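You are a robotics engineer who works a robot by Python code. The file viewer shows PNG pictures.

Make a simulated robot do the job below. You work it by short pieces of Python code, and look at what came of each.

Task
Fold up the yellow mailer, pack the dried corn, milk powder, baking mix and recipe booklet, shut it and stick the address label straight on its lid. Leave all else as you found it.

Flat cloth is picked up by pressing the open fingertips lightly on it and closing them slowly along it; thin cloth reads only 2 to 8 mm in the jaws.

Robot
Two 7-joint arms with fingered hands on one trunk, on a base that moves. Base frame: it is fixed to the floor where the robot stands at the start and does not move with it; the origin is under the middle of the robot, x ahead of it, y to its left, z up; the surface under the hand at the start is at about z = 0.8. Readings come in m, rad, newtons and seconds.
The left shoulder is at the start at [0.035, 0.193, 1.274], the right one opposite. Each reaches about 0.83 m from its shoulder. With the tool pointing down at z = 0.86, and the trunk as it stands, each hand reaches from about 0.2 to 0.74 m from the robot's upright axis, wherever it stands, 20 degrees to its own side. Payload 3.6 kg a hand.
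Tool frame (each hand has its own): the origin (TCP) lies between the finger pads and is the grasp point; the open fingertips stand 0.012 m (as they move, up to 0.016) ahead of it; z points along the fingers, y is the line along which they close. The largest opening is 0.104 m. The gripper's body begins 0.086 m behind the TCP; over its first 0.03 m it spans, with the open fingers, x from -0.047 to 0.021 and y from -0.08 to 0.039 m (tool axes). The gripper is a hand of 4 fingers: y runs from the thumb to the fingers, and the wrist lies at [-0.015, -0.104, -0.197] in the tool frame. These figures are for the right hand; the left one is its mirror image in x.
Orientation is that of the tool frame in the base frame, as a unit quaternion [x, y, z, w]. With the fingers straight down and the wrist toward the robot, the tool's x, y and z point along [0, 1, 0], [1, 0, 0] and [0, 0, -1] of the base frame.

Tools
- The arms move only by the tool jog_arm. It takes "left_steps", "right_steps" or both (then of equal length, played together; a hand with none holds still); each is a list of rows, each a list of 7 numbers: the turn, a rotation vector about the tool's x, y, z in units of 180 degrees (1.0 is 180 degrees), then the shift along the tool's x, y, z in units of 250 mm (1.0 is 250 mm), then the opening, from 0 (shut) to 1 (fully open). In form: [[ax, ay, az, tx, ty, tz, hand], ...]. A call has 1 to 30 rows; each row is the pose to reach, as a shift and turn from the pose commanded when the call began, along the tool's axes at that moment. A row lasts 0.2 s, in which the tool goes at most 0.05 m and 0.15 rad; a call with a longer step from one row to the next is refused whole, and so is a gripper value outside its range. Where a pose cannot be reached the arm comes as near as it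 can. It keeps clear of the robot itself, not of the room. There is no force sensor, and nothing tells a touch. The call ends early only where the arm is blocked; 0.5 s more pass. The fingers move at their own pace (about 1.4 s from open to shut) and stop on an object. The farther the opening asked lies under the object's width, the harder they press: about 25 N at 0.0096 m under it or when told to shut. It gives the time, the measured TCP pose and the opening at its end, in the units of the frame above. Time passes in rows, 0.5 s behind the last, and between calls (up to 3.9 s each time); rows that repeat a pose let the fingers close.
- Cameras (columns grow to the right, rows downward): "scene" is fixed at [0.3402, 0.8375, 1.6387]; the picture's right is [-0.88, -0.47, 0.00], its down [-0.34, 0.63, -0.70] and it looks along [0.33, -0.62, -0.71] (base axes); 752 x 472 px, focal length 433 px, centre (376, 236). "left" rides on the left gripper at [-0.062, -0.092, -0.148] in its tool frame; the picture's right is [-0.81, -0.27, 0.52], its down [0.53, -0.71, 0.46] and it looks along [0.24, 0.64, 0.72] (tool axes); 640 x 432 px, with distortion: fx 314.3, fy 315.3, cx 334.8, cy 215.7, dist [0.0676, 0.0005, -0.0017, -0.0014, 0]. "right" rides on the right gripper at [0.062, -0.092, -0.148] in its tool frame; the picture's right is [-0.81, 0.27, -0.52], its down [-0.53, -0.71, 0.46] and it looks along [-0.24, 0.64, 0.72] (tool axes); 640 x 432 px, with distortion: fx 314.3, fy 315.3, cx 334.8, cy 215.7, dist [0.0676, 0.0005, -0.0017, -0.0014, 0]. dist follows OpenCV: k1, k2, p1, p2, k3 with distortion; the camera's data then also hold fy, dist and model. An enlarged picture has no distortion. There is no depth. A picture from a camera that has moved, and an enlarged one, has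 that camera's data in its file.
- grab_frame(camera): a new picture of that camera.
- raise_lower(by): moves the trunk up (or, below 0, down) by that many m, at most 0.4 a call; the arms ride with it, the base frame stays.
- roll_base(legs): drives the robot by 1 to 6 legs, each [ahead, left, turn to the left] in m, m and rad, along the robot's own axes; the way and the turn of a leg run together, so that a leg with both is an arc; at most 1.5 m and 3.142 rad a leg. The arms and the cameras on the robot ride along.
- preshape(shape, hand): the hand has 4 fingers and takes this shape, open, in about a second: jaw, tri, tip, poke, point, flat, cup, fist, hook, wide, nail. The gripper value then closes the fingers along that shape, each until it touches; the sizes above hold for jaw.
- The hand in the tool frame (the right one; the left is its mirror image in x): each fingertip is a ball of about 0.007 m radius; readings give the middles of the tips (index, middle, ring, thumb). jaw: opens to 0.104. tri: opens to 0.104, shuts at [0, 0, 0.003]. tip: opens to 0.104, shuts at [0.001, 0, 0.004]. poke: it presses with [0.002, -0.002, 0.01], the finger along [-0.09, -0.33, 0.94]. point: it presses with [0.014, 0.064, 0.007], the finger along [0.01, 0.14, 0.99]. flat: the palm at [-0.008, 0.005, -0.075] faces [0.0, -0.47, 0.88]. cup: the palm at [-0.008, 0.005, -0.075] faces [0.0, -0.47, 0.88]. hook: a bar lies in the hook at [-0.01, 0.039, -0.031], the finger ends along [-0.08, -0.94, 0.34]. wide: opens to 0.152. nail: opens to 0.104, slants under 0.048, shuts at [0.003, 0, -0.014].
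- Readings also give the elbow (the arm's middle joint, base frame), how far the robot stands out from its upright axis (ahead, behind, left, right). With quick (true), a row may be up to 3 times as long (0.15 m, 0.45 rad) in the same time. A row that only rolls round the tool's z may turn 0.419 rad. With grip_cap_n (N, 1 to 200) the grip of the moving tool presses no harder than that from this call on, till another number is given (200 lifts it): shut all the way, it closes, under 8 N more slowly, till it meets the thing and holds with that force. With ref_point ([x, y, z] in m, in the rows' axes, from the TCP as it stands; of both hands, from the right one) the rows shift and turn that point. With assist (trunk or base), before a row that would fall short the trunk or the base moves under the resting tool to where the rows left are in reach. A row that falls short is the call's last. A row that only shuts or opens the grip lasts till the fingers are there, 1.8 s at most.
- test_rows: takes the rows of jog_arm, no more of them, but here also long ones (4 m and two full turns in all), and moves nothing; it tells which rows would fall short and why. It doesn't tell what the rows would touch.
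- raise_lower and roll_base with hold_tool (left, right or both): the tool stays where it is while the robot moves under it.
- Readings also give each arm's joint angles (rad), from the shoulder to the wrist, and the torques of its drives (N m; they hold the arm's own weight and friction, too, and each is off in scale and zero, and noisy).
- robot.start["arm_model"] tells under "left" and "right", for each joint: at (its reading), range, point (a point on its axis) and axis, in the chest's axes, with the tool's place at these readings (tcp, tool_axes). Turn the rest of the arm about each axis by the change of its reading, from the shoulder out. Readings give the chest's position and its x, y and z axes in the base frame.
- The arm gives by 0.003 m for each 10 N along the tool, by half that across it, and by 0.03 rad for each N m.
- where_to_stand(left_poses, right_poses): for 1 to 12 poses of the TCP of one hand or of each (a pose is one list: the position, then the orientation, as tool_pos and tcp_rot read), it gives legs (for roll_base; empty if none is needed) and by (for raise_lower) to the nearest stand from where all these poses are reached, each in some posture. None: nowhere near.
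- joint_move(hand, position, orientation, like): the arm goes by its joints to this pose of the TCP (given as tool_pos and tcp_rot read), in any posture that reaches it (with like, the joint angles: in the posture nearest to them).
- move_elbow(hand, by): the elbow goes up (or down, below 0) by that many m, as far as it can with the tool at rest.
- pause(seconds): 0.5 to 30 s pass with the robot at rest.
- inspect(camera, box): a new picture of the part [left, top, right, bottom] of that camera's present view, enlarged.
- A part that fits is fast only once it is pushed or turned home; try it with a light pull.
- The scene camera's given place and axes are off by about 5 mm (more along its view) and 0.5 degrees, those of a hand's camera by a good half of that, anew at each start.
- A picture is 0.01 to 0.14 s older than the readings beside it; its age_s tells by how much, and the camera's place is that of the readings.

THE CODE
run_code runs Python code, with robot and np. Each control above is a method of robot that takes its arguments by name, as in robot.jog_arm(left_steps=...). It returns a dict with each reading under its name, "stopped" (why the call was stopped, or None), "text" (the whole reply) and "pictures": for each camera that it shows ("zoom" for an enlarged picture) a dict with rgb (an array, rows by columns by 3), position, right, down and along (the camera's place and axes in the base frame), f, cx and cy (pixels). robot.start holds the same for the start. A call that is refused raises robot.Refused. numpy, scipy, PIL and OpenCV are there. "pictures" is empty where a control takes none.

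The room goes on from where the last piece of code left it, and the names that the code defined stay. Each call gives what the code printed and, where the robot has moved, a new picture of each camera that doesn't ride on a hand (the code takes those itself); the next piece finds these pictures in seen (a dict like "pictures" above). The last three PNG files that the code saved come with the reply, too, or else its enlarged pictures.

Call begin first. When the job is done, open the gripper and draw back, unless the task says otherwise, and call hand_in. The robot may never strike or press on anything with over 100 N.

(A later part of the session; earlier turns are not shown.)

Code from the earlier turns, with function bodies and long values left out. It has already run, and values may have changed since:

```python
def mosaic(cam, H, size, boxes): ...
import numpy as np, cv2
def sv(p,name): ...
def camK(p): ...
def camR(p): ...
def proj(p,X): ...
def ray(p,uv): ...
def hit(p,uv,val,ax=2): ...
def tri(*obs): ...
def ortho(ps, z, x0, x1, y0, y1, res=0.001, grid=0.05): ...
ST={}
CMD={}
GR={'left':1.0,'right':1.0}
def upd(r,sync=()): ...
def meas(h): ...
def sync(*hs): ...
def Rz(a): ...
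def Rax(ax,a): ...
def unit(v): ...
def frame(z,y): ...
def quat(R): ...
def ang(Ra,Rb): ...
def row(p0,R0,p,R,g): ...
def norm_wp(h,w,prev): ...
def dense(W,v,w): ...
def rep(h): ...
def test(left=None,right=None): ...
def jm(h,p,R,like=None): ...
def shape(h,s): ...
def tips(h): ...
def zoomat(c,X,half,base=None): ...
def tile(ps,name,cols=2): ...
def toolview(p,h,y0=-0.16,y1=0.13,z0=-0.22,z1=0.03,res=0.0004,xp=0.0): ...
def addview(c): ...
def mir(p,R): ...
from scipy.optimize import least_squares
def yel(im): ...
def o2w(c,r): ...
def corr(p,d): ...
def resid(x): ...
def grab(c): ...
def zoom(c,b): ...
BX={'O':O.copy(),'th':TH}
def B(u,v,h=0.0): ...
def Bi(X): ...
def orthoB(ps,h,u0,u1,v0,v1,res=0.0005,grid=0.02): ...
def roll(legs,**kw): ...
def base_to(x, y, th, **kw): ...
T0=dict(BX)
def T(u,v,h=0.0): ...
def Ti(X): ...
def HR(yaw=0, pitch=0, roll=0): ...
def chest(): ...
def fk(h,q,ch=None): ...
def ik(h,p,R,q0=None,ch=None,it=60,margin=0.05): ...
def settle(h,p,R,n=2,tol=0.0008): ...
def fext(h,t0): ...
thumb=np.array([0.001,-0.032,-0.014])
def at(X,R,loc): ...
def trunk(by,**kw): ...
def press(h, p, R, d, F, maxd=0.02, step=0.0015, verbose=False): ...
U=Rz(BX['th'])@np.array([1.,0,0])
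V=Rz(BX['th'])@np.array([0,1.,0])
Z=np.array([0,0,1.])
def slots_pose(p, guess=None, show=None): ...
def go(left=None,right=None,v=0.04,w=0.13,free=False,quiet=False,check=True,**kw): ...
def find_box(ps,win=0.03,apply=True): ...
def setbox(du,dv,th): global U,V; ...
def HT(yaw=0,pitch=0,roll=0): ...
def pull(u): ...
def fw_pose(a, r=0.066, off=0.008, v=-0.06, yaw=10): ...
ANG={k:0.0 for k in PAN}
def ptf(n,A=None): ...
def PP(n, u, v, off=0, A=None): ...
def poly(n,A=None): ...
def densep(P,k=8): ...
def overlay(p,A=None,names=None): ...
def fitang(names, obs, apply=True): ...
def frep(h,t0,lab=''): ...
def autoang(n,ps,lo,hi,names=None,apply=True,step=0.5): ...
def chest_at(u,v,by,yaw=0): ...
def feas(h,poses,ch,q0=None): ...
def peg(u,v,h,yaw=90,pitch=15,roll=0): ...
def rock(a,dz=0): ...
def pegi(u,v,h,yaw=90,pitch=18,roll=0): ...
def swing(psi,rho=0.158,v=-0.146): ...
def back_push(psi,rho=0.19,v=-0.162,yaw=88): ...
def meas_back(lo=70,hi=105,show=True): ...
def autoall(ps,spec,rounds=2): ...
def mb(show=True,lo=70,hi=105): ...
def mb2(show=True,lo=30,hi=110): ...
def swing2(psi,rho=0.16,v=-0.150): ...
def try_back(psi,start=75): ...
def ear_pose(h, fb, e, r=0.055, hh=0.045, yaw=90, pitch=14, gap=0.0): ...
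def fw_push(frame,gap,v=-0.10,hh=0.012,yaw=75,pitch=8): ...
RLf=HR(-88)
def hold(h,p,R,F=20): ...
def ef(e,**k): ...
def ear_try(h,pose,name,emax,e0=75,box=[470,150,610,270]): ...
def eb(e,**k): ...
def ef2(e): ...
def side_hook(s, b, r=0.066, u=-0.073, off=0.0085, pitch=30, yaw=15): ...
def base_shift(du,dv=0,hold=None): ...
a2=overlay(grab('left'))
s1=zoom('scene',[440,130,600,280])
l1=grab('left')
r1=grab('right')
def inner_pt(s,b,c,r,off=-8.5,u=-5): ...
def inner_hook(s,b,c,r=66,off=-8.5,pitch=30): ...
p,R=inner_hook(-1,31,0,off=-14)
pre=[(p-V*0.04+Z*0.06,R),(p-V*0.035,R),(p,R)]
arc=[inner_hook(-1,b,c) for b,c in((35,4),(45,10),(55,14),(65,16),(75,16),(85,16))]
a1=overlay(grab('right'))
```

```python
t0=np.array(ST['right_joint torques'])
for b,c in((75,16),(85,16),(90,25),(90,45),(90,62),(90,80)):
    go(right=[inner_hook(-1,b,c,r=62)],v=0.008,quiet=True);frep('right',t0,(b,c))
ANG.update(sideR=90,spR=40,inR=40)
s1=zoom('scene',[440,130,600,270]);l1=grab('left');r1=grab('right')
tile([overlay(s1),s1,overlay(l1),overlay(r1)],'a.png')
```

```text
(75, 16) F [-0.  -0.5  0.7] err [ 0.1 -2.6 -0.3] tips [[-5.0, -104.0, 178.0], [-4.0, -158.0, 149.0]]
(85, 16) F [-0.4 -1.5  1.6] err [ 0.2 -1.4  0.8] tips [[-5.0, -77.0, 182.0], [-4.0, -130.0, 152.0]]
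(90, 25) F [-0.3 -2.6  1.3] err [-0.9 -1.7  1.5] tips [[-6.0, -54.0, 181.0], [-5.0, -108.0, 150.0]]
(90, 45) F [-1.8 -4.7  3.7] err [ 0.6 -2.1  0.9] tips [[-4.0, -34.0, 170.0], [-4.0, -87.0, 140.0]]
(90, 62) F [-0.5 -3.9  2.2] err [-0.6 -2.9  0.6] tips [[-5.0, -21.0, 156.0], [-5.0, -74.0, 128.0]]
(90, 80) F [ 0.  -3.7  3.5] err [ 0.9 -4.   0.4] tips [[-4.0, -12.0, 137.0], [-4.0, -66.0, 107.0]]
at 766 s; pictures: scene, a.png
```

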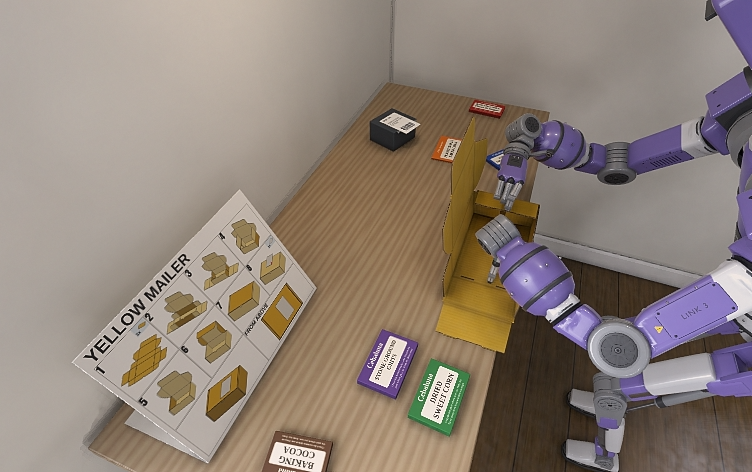

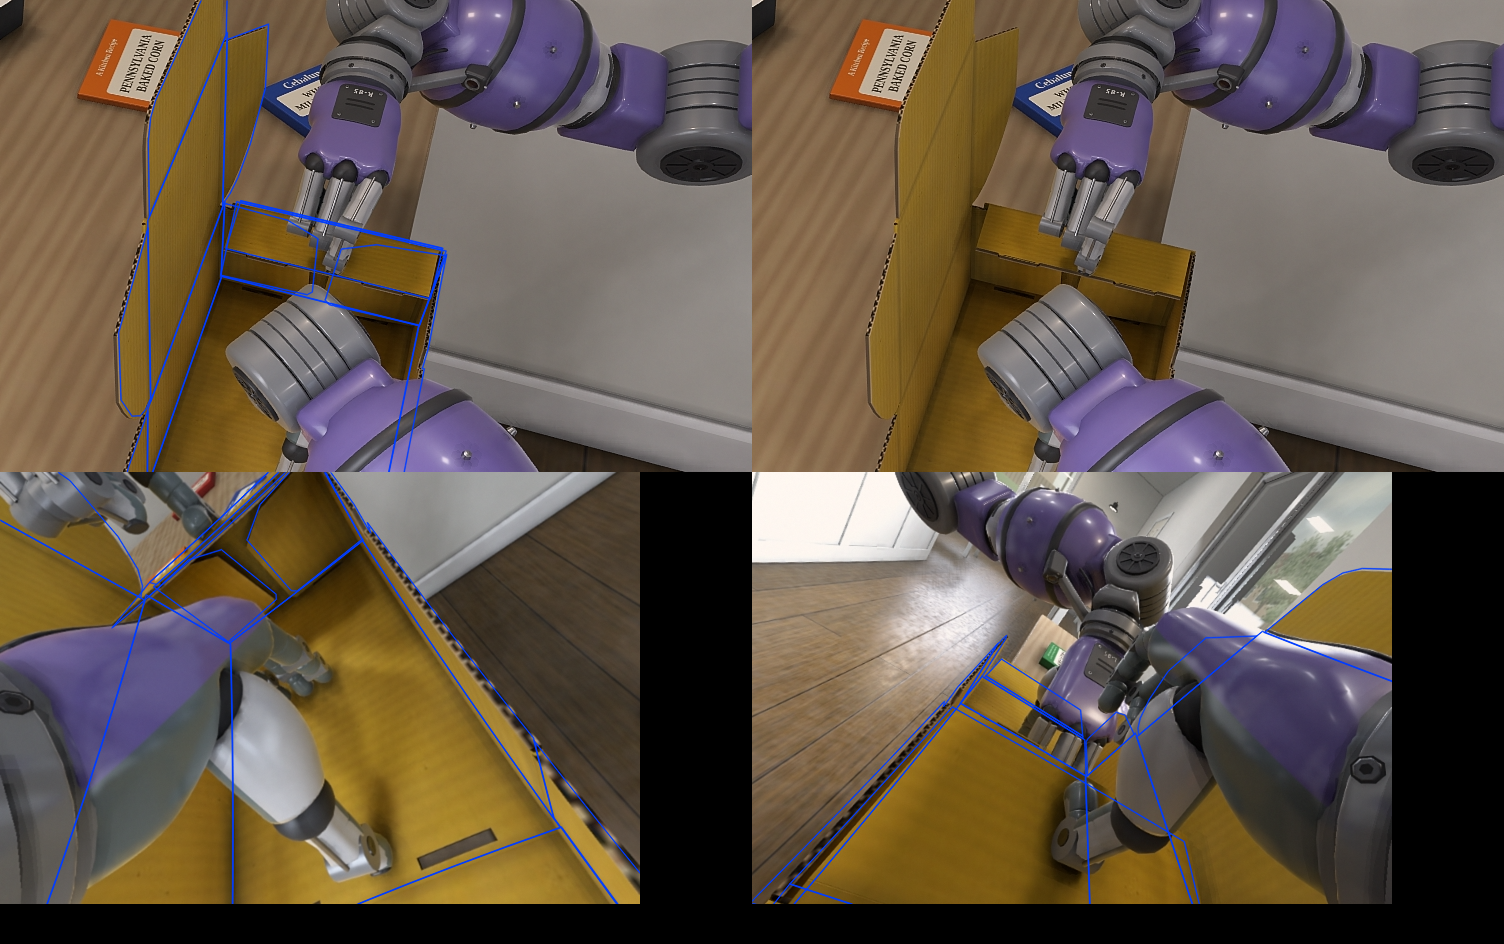

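```python
for b,c in((90,92),(90,104)):
    go(right=[inner_hook(-1,b,c,r=60,pitch=33)],v=0.006,quiet=True);frep('right',t0,(b,c))
ANG.update(sideR=90,spR=52,inR=52)
s1=zoom('scene',[460,170,560,250]);l1=zoom('left',[150,0,420,180]);a=[s1,l1]
go(right=[inner_hook(-1,b,c,r=60,pitch=30) for b,c in((90,80),(85,60),(75,48),(65,38),(55,30),(45,25))],v=0.01,quiet=True)
p,R=CMD['right'];go(right=[(p-V*0.04+Z*0.01,R),(p-V*0.07+Z*0.07,R)],v=0.02,free=True)
s2=zoom('scene',[440,130,600,270]);r2=grab('right');l2=grab('left')
tile(a+[s2,r2,l2],'a.png')
```

```text
(90, 92) F [ 0.2 -4.5  4.9] err [ 0.5 -3.   3. ] tips [[-4.0, -12.0, 129.0], [-5.0, -64.0, 98.0]]
(90, 104) F [ 0.5 -3.3  4.8] err [ 2.2 -1.7  3.3] tips [[-3.0, -10.0, 116.0], [-3.0, -62.0, 84.0]]
right p [ 0.4589 -0.2435  0.9915] err mm [ 0.9 -1.9 -0.1] deg 0.5 w 0.0471 q [ 1.18  0.68 -0.1   1.34  1.89 -1.8  -1.17] tq [13.   7.9  3.9  4.2  0.9  0.4  0. ]
at 782 s; pictures: scene, a.png
```

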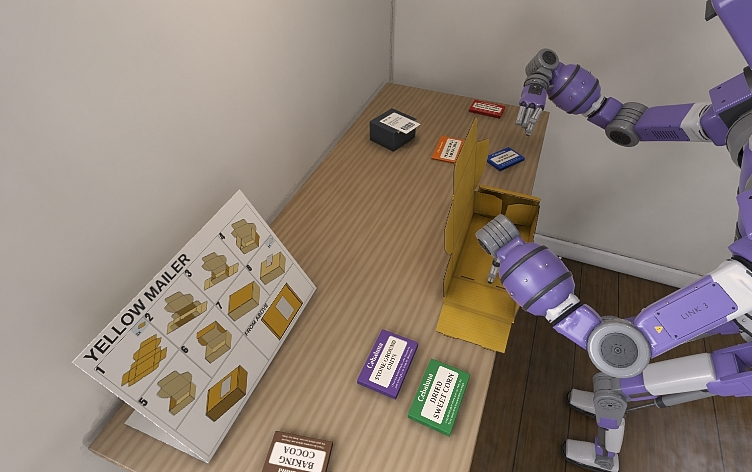

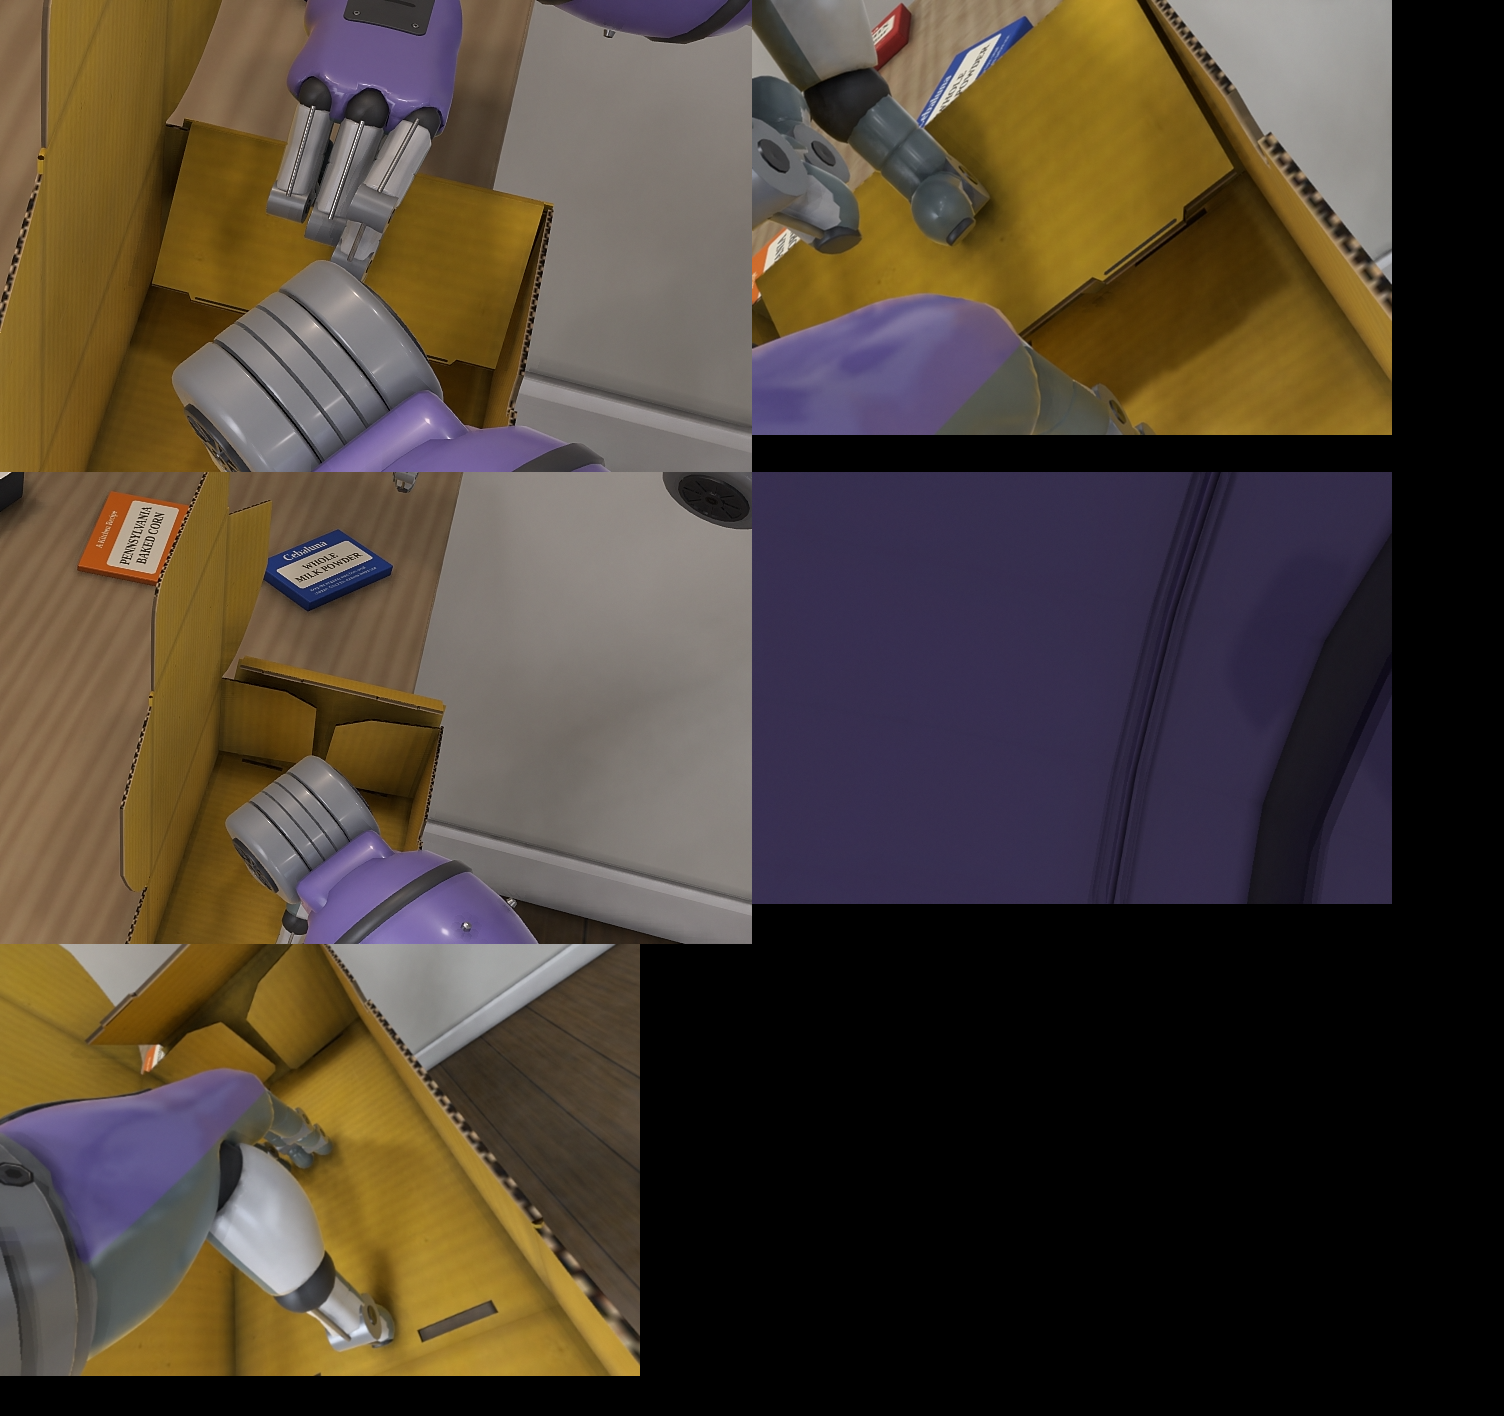

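```python
def fit_side(n,obs):
    def A(x): return {'side'+n:x[0],'sp'+n:x[1]/2,'in'+n:x[1]/2}
    f=lambda x:np.concatenate([(proj(p,PP(m+n,u,v,0,A(x)))-np.array(px))/p['f']*np.linalg.norm(p['position']-BX['O'])*1000 for p,m,u,v,px in obs])
    s=least_squares(f,[65,55]);print(s.x,s.fun.round(1));ANG.update(A(s.x));return s.x
bc=fit_side('R',[(l2,'in',76,-294,(87,97)),(s2,'in',-76,-294,(444,238)),(s2,'side',82.5,-207,(243,186))])
shape('right','jaw')
for g in (1,0.75,0.5,0.3,0.12):
    go(right=[(None,None,g)]*2,quiet=True);print(g,ST['right_width'],ST['right_fingertips'])
tile([overlay(s2),overlay(l2)],'a.png')
```

```text
[68.6409 80.5977] [ 0.2 -1.7  0.9  1.7 -0.3 -0.5]
right jaw 0.094 [[0.0064, 0.0568, 0.0028], [-0.0106, 0.0545, 0.0039], [-0.0269, 0.0512, 0.003], [-0.0005, -0.0576, 0.0022]]
1 0.1009 [[0.0059, 0.0578, 0.0021], [-0.0114, 0.0591, 0.0039], [-0.0268, 0.0586, -0.0006], [-0.0003, -0.0582, 0.0018]]
0.75 0.0777 [[0.0064, 0.0462, 0.0043], [-0.0109, 0.0469, 0.0043], [-0.0265, 0.0474, 0.0002], [-0.0001, -0.0468, 0.0028]]
0.5 0.0514 [[0.0059, 0.0325, 0.0042], [-0.0107, 0.0335, 0.0037], [-0.0277, 0.0342, 0.0003], [0.0, -0.0331, 0.0016]]
0.3 0.0307 [[0.0058, 0.0229, 0.0033], [-0.0116, 0.0233, 0.0046], [-0.0282, 0.0236, 0.0004], [-0.0004, -0.0237, 0.0028]]
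0.12 0.0131 [[0.0057, 0.0123, 0.004], [-0.0104, 0.0125, 0.0039], [-0.028, 0.014, 0.0002], [-0.0003, -0.013, 0.0034]]
at 793 s; pictures: scene, a.png
```

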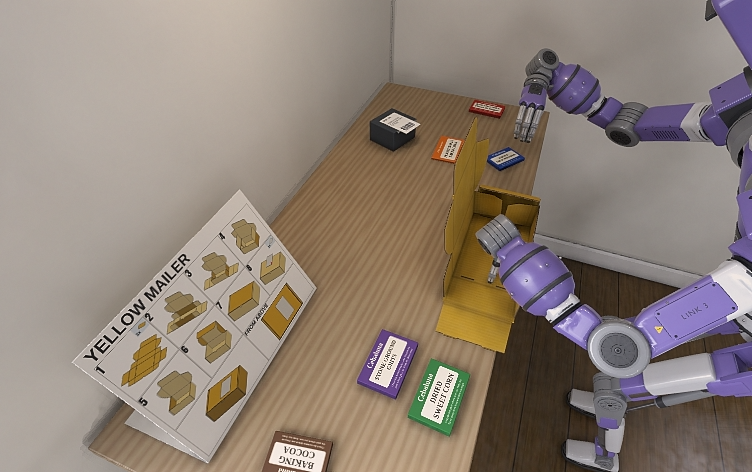

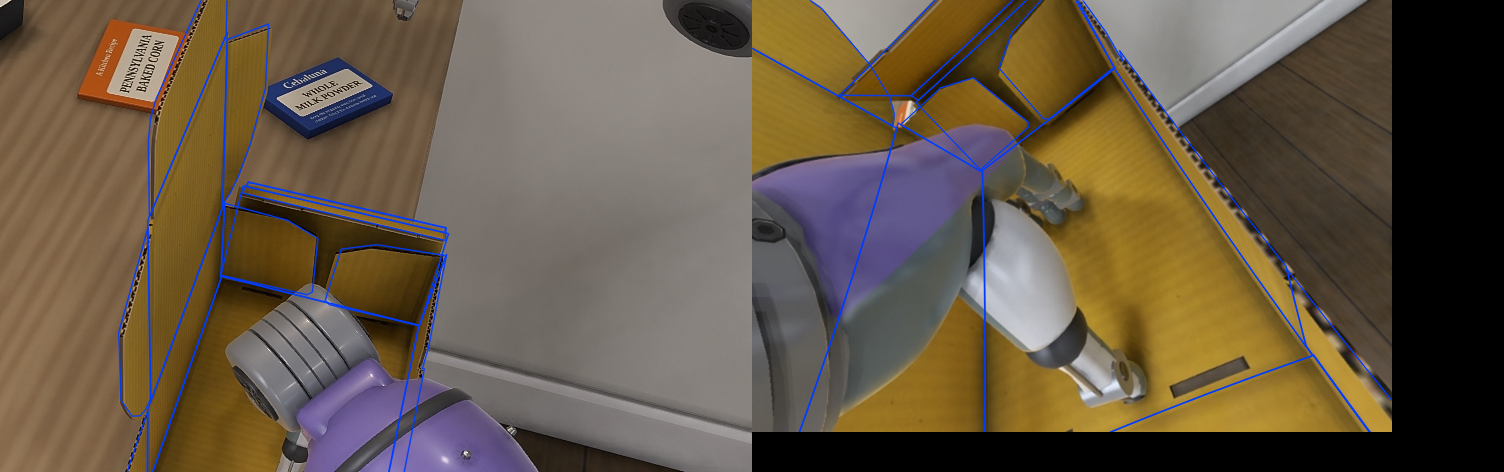

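```python
s1=zoom('scene',[420,170,580,320]);find_box([s1,grab('left')])
def roll_pose(s,b,c,rT,rF,gT=0,gF=0,u=-8):
    n='L' if s>0 else 'R';A={'side'+n:b,'sp'+n:c/2,'in'+n:c/2}
    Tb=Bi(PP('side'+n,u,s*(126+rT),-8.1-gT,A));Fi=Bi(PP('in'+n,u,s*(214+rF),-8.1-gF,A));d=Fi-Tb
    pitch=np.degrees(np.arctan2(d[2],-s*d[1]));R=HR(-90*s,pitch)
    return at(B(*((Tb+Fi)/2)),R,[0,0,0.003]),R,(np.linalg.norm(d)-0.0145)/0.104
WP=[(68,80,62,62),(74,82,61,61),(80,85,60,60),(86,90,58,58),(90,97,56,56),(90,106,54,55),(90,115,52,54),(90,125,49,52),(90,135,46,50),(90,145,43,48),(90,155,40,46),(90,163,39,44),(90,170,38,43),(90,175,38,42),(90,180,38,42)]
p,R,g=roll_pose(-1,*WP[0],gT=8,gF=8)
pre=[(p-R[:,2]*0.06,R,g),(p-R[:,2]*0.06,R,g),(p,R,g)]
test(right=pre+[roll_pose(-1,*w) for w in WP])
go(right=pre,v=0.015,free=True);t0=np.array(ST['right_joint torques'])
for w in WP[:11]:
    go(right=[roll_pose(-1,*w)],v=0.006,w=0.06,quiet=True);frep('right',t0,w[:2]+(ST['right_width'],round(GR['right']*0.104,4)))
ANG.update(sideR=90,spR=77,inR=77)
s1=zoom('scene',[460,170,560,250]);l1=zoom('left',[150,0,420,180]);tile([overlay(s1),s1,overlay(l1),grab('right')],'a.png')
```

```text
box: n 2 shift mm [0.3 1.6] turn 0.17 res 0.3 -> table frame [-160.3   16.9    0. ] 0.13
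every row is in reach
right fingertips at the last pose, as now bent (base frame): [[0.43, -0.101, 0.839], [0.447, -0.099, 0.839], [0.464, -0.096, 0.843], [0.439, -0.127, 0.839]]
right p [ 0.4389 -0.1303  0.8932] err mm [-2.5 -0.4  0.5] deg 0.4 w 0.0796 q [ 0.95  0.38 -0.07  1.19  1.98 -1.66 -1.48] tq [12.3  5.6  2.7  5.5  1.1  0.2  0.1]
(68, 80, 0.0665, np.float64(0.0696)) F [-0.1 -0.5  0. ] err [-0.6  0.5 -1.4] tips [[-15.0, -106.0, 119.0], [-9.0, -154.0, 55.0]]
(74, 82, 0.0683, np.float64(0.0687)) F [-0.3  0.9  0.4] err [0.3 1.  0.7] tips [[-14.0, -91.0, 119.0], [-8.0, -150.0, 57.0]]
(80, 85, 0.0673, np.float64(0.0675)) F [-1.2  0.7 -0.1] err [ 0.8 -0.6 -0.3] tips [[-13.0, -80.0, 109.0], [-7.0, -146.0, 57.0]]
(86, 90, 0.067, np.float64(0.0652)) F [-1.5 -0.3  1.2] err [ 1.9 -0.8 -0.4] tips [[-12.0, -70.0, 98.0], [-7.0, -140.0, 58.0]]
(90, 97, 0.0631, np.float64(0.0619)) F [-1.1 -1.1  1.6] err [ 1.4  1.3 -0.2] tips [[-13.0, -62.0, 87.0], [-7.0, -134.0, 56.0]]
(90, 106, 0.0547, np.float64(0.0583)) F [-1.6 -1.   2.5] err [ 2.1  0.3 -0.1] tips [[-13.0, -67.0, 78.0], [-6.0, -133.0, 55.0]]
(90, 115, 0.0543, np.float64(0.0541)) F [-1.8  0.4  2.7] err [-0.   1.3  0.4] tips [[-15.0, -67.0, 70.0], [-8.0, -134.0, 53.0]]
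(90, 125, 0.0466, np.float64(0.0482)) F [-2.1 -0.1  3.3] err [ 1.6 -0.  -0.6] tips [[-12.0, -75.0, 60.0], [-6.0, -133.0, 50.0]]
(90, 135, 0.0405, np.float64(0.0417)) F [-2.5 -0.1  4.3] err [ 1.1  0.2 -0.1] tips [[-13.0, -79.0, 54.0], [-7.0, -131.0, 49.0]]
(90, 145, 0.036, np.float64(0.0347)) F [-2.  -1.7  3.9] err [ 1.3  0.9 -1.5] tips [[-12.0, -86.0, 47.0], [-7.0, -131.0, 44.0]]
(90, 155, 0.0292, np.float64(0.0274)) F [-3.  -2.6  1.8] err [ 0.9  0.2 -2. ] tips [[-13.0, -96.0, 44.0], [-8.0, -125.0, 43.0]]
at 817 s; pictures: scene, a.png
```

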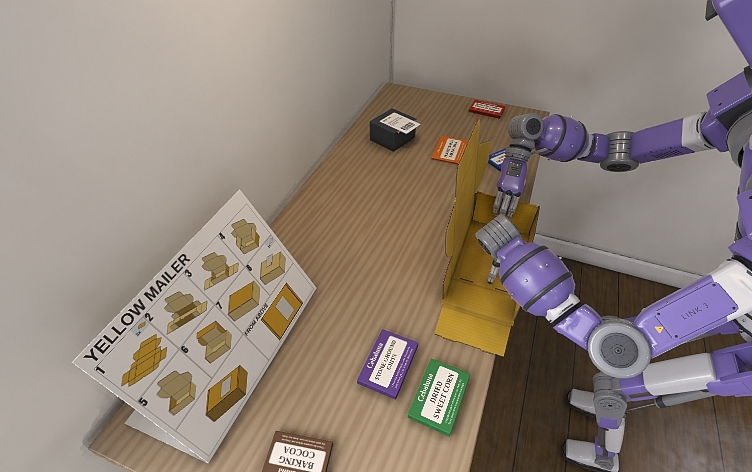

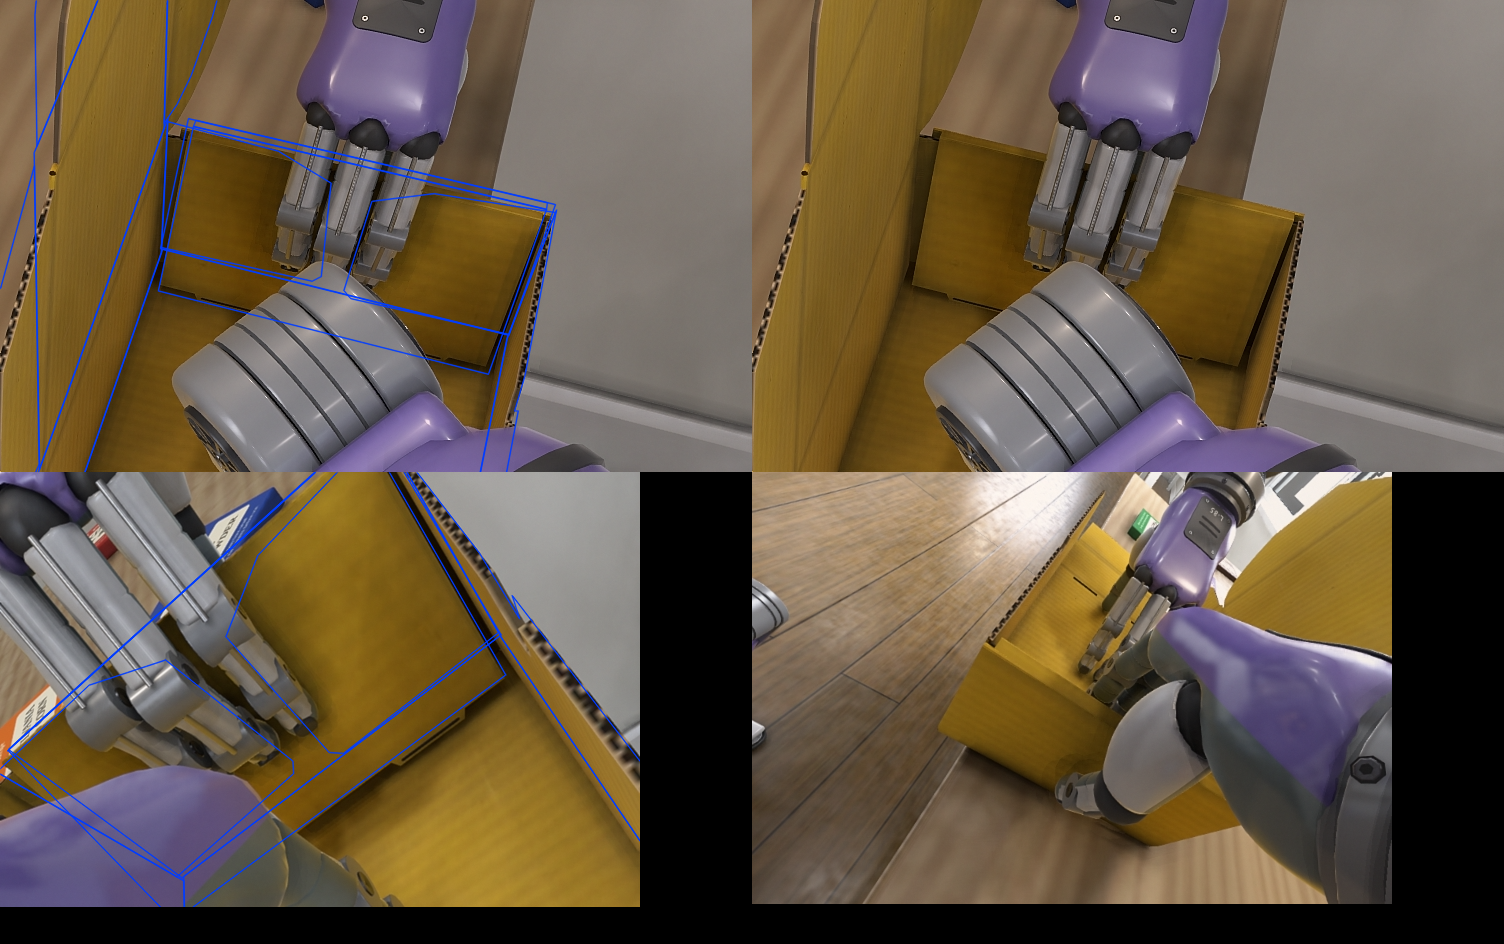

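```python
print((Bi(tips('right'))*1000).round(1),ST['right_fingertips'],GR['right'])
l1=grab('left');s1=zoom('scene',[420,200,580,330]);r1=grab('right')
tile([orthoB(l1,0.002,-0.12,0.12,-0.16,0.16),orthoB(s1,0.002,-0.12,0.12,-0.1,0.32)],'a.png')
find_box([l1,s1,r1])
```

```text
[[ -12.8  -96.    44.2]
 [   3.9  -95.5   44.8]
 [  20.   -91.7   46.3]
 [  -8.3 -125.5   43.1]] [[0.0058, 0.0172, 0.0017], [-0.0109, 0.0178, 0.0012], [-0.027, 0.0218, 0.0002], [0.0012, -0.0122, -0.0001]] 0.2637630019323654
box: n 2 shift mm [0.1 6.9] turn 0.04 res 0.4 -> table frame [-160.2   23.8    0. ] 0.17
at 820 s; pictures: a.png
```

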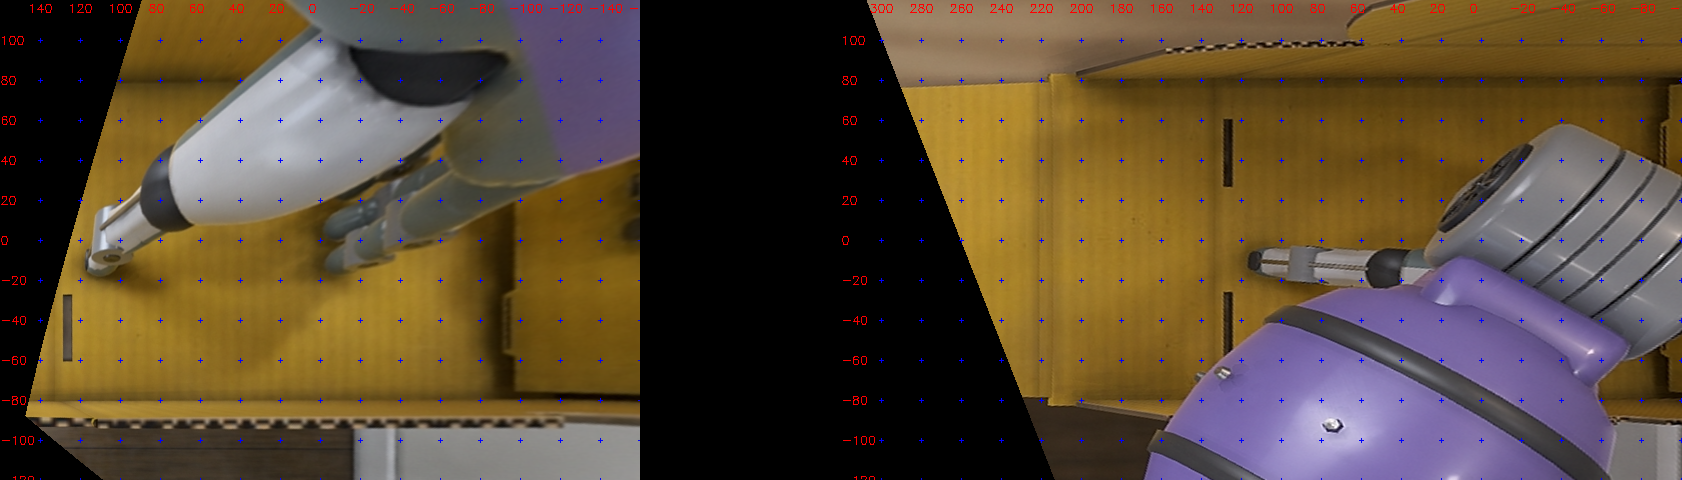

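```python
R=HR(90,2);p=at(B(-0.008,-0.1225,0.041),R,[0,0,0.003])
for g in (0.18,0.10,0.03):
    go(right=[(p,R,g)]*2,quiet=True,grip_cap_n=15);frep('right',t0,(g,ST['right_width']))
ANG.update(sideR=90,spR=90,inR=90)
s1=zoom('scene',[460,170,560,250]);l1=zoom('left',[150,0,420,180]);tile([overlay(s1),s1,l1,grab('right')],'a.png')
```

```text
(0.18, 0.0213) F [-2.3 -0.   0.4] err [ 2.   1.3 -2.2] tips [[-12.0, -107.0, 39.0], [-7.0, -132.0, 40.0]]
(0.1, 0.0178) F [-2.7 -0.5  0.7] err [ 1.8  1.3 -1.9] tips [[-11.0, -109.0, 40.0], [-6.0, -132.0, 40.0]]
(0.03, 0.014) F [-2.2 -1.5  1.8] err [ 2.1  1.3 -1.7] tips [[-12.0, -109.0, 39.0], [-7.0, -131.0, 40.0]]
at 828 s; pictures: scene, a.png
```

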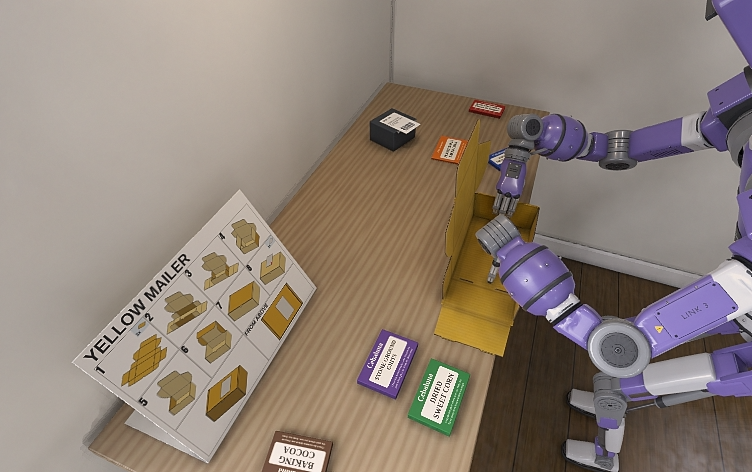

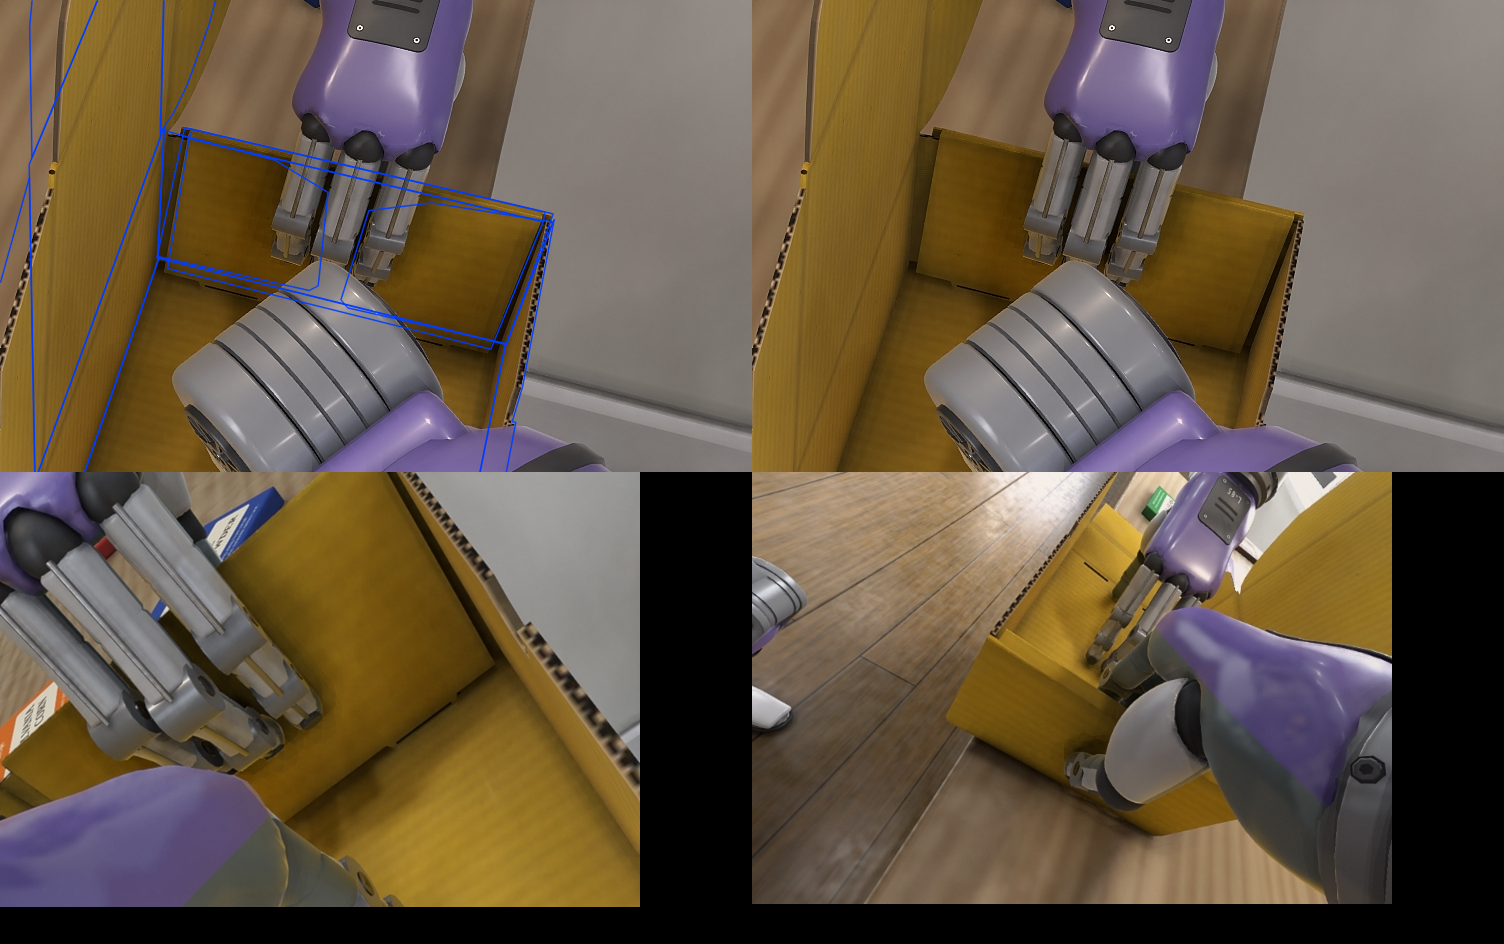

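```python
z0=zoom('left',[300,60,380,130])
go(right=[(p,R,0.0)]*2,quiet=True,grip_cap_n=200);frep('right',t0,(0,ST['right_width']))
z1=zoom('left',[300,60,380,130])
go(right=[(p,R,0.35)]*3,quiet=True);frep('right',t0,(0,ST['right_width']))
z2=zoom('left',[300,60,380,130]);s1=zoom('scene',[460,170,560,250])
tile([z0,z1,z2,s1],'a.png')
```

```text
(0, 0.0098) F [-2.5 -0.6  1.6] err [ 1.8  1.5 -1.9] tips [[-11.0, -111.0, 40.0], [-5.0, -130.0, 41.0]]
(0, 0.0358) F [-2.6  0.5  1.3] err [ 1.2  0.8 -1.6] tips [[-13.0, -97.0, 40.0], [-8.0, -148.0, 39.0]]
at 836 s; pictures: scene, a.png
```

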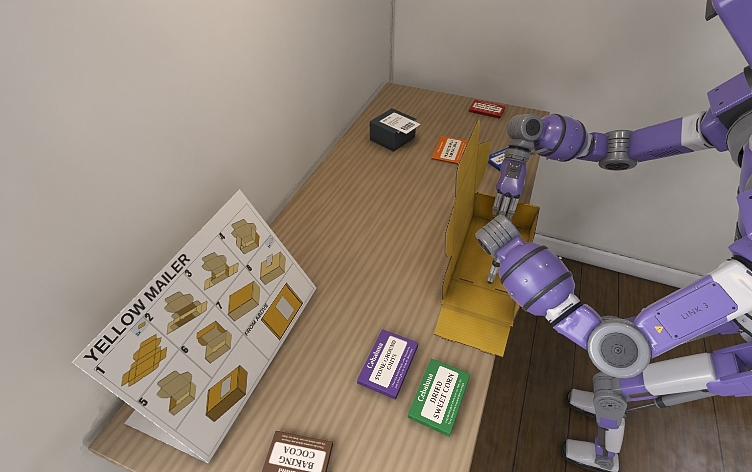

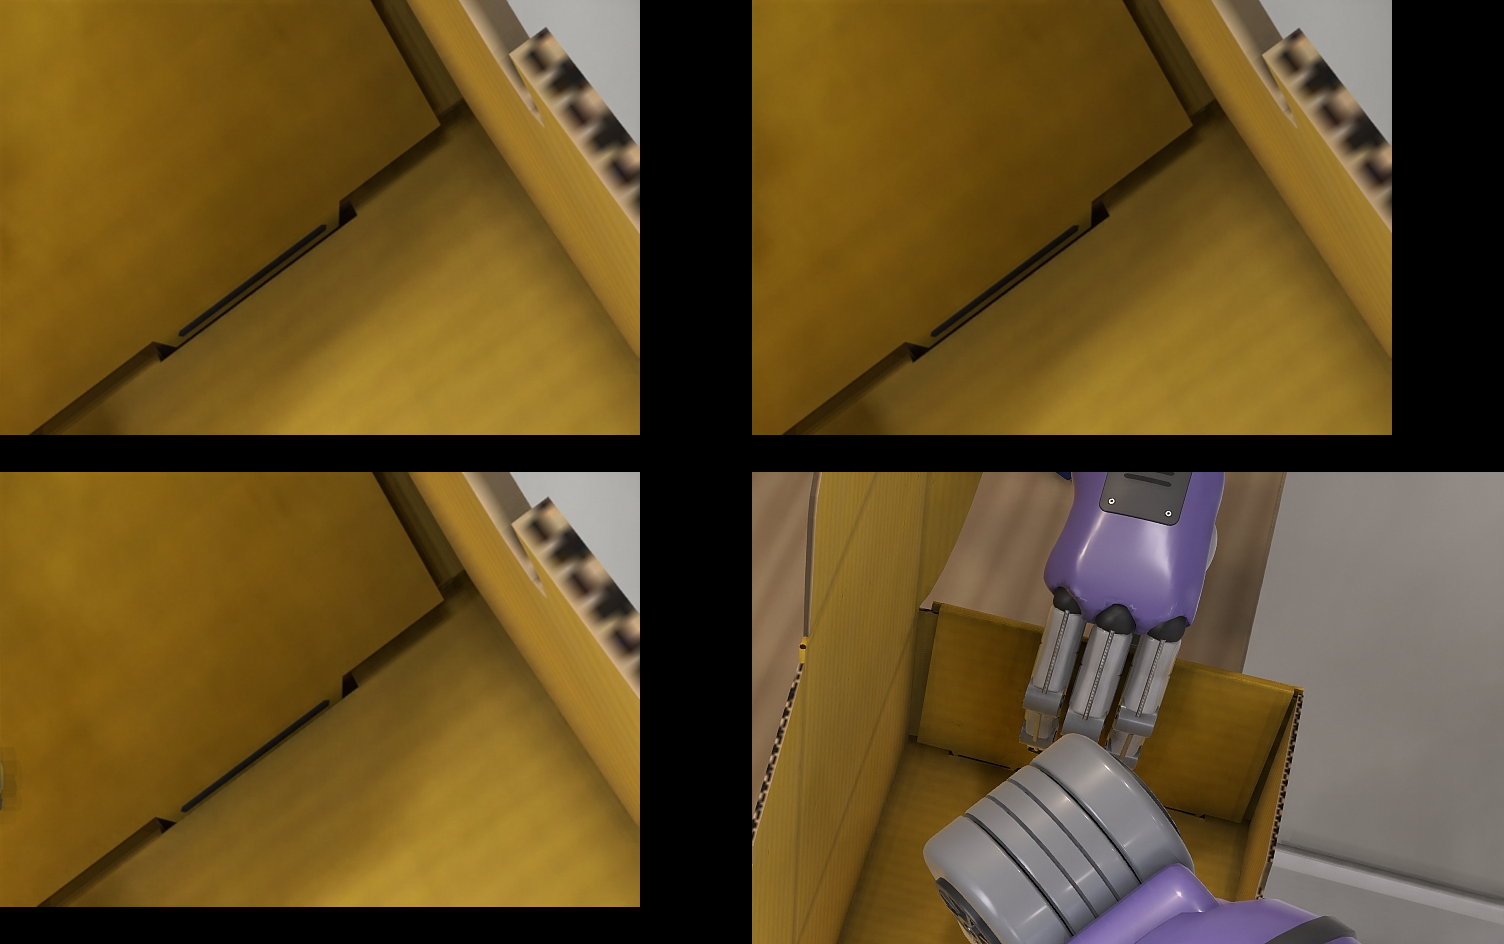

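```python
go(right=[(p+Z*0.07,R,0.35)],free=True,quiet=True,v=0.015)
R=HR(90,0);go(right=[(B(-0.008,-0.1225,0.112),R,0.35),(B(-0.008,-0.1225,0.112),R,0.0),(B(-0.008,-0.1225,0.112),R,0.0)],free=True,quiet=True)
p=B(-0.008,-0.1215,0.101);settle('right',p,R);press('right',p,R,-Z,5,step=0.0015,maxd=0.016,verbose=True)
z1=zoom('left',[300,60,380,130])
go(right=[(p+Z*0.03,R)],free=True,quiet=True,v=0.01)
z2=zoom('left',[300,60,380,130]);s1=zoom('scene',[460,170,560,250])
tile([z1,z2,s1],'a.png')
```

```text
0.0015 f -0.9 lag -2.3 [-0.   0.2 -0.9] [[-17.7, -114.6, 92.9], [-9.0, -118.8, 95.1]]
0.0030 f -0.6 lag -0.5 [-0.3  0.3 -0.6] [[-16.1, -114.9, 93.2], [-7.5, -119.1, 95.4]]
0.0045 f -0.5 lag -1.1 [ 0.3  0.5 -0.5] [[-15.7, -114.7, 91.1], [-7.1, -119.0, 93.3]]
0.0060 f 2.9 lag -0.1 [-1.5 -0.1  2.9] [[-15.6, -114.5, 90.6], [-8.0, -118.6, 93.9]]
0.0075 f 4.9 lag 2.0 [0.7 1.2 4.9] [[-16.6, -115.9, 92.2], [-7.5, -117.6, 95.9]]
0.0090 f 7.4 lag 3.5 [-1.1 -0.1  7.4] [[-14.4, -113.2, 90.2], [-7.3, -118.9, 94.6]]
right press s 0.0090 f [-1.1 -0.1  7.4] lag 3.5 tips [[-14.4, -113.2, 90.2], [4.4, -121.4, 92.6], [19.6, -117.5, 95.4], [-7.3, -118.9, 94.6]]
at 854 s; pictures: scene, a.png
```

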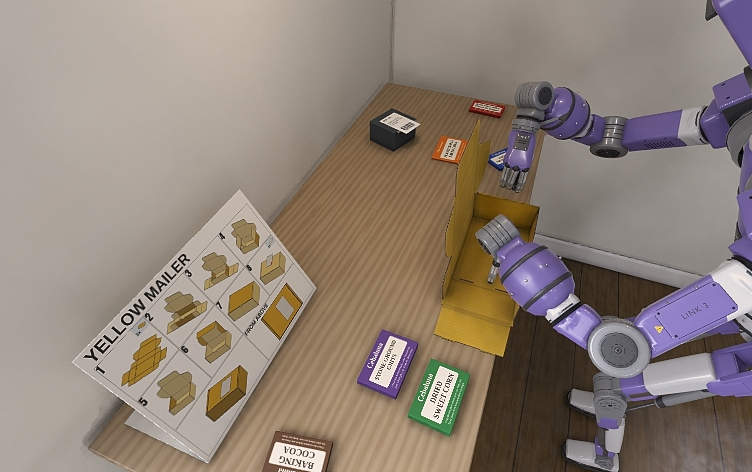

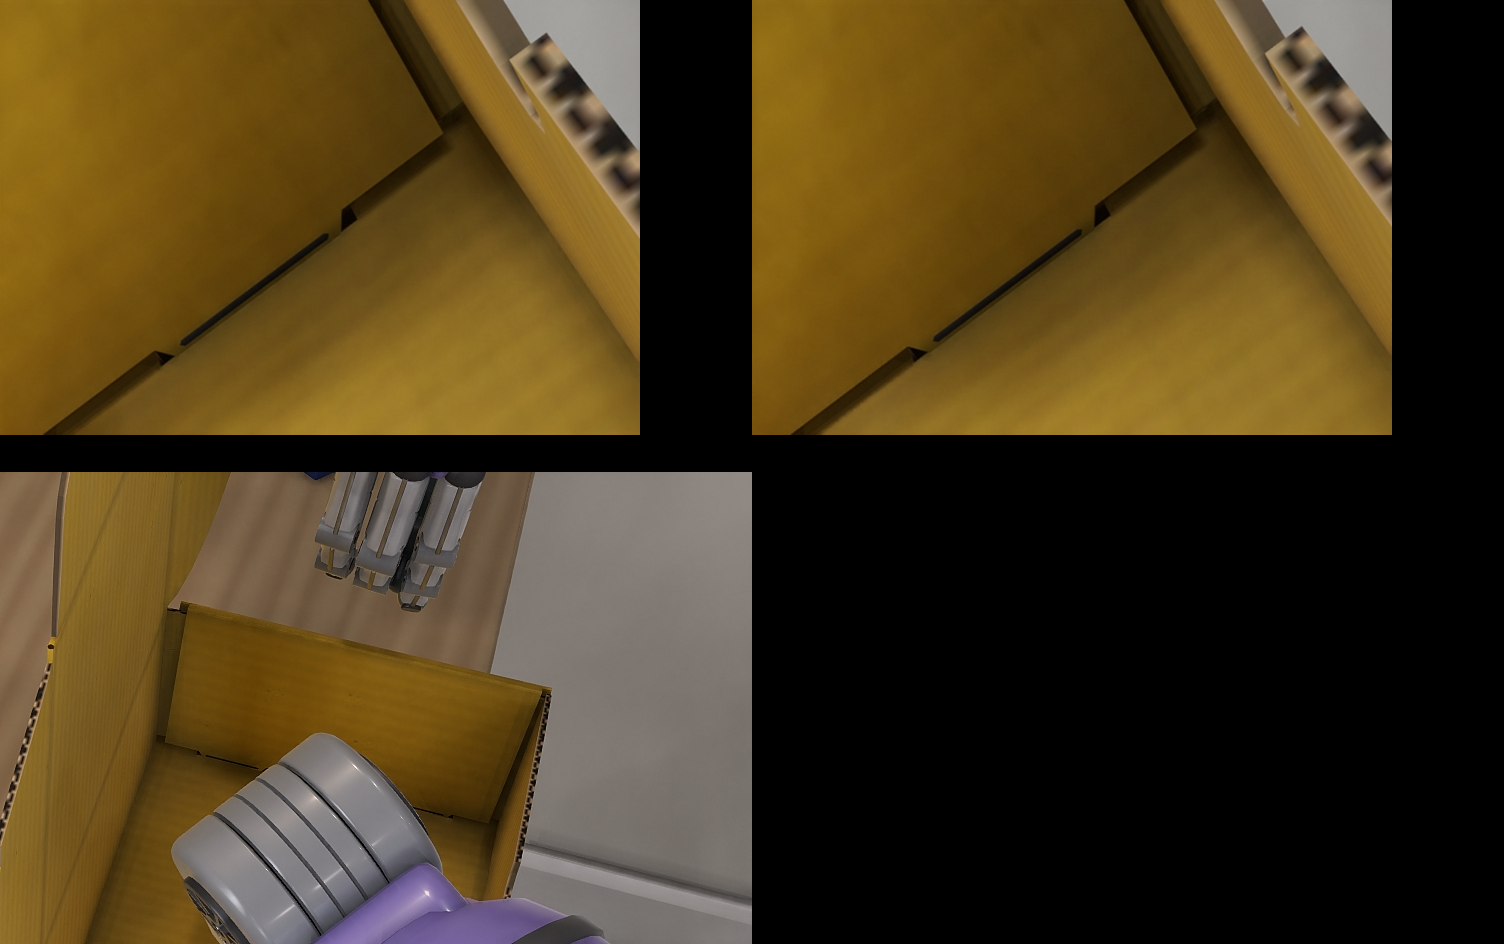

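```python
p,R=CMD['left'];go(left=[(p+Z*0.03,R)],free=True,quiet=True,v=0.01)
go(left=[(B(-0.02,0.06,0.14),RLf),(B(-0.09,0.30,0.16),HR(-75,5))],right=[(B(-0.06,-0.14,0.16),HR(88),1.0),(B(-0.085,-0.10,0.16),HR(88),1.0)],free=True)
q=T(-0.59,0.024);base_to(q[0],q[1],T0['th'])
shape('left','flat')
RRf=HR(88)
go(right=[(B(-0.01,-0.02,0.13),RRf),(B(-0.01,-0.02,0.03),RRf)],free=True,v=0.025)
hold('right',B(-0.01,-0.02,0.02),RRf)
r1=grab('right');s1=zoom('scene',[400,170,600,360]);l1=grab('left');find_box([r1,s1,l1])
autoang('back',[s1,r1],78,95,['eBL','dustL','tuck']);autoang('front',[s1,r1],80,95,['eFL','front'])
tile([overlay(s1),overlay(r1),overlay(l1)],'a.png')
```

```text
left p [0.3072 0.3026 0.9605] err mm [ 1.3 -0.8  0.5] deg 0.3 w 0.0993 q [ 0.66  1.16  0.09  1.83  1.87 -1.54 -0.98] tq [ 6.5 12.3  8.   2.5  0.7  0.3  0.1]
right p [ 0.359  -0.0944  0.9593] err mm [-0.5 -1.3 -0.7] deg 0.6 w 0.0968 q [ 1.22  0.57 -0.52  2.05  1.42 -1.68 -0.48] tq [11.6  3.4  5.   2.2  0.4  0.6  0. ]
None [0.0005, -0.0372, 0.114] [0.481, 0.26, 0.566, 0.423]
left flat 0.0 [[-0.0119, 0.093, -0.021], [0.0111, 0.1026, -0.0158], [0.032, 0.0913, -0.0168], [-0.0477, 0.0519, -0.0454]]
right p [ 0.4252 -0.0046  0.8272] err mm [ 1.  -0.1 -2.8] deg 0.3 w 0.0968 q [ 1.05  0.46 -0.74  1.88  1.15 -1.43 -0.64] tq [11.6  2.   4.6  4.3  0.5  0.6  0. ]
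right press s 0.0210 f [-2.4 -2.3 27.5] lag 14.7 tips [[-12.5, 38.1, 13.0], [4.6, 38.5, 10.9], [21.2, 39.8, 15.4], [-11.1, -74.9, 10.6]]
slots not found 1
back angle 85.0 contrast 1.98
front angle 91.5 contrast 2.00
at 877 s; pictures: scene, a.png
```

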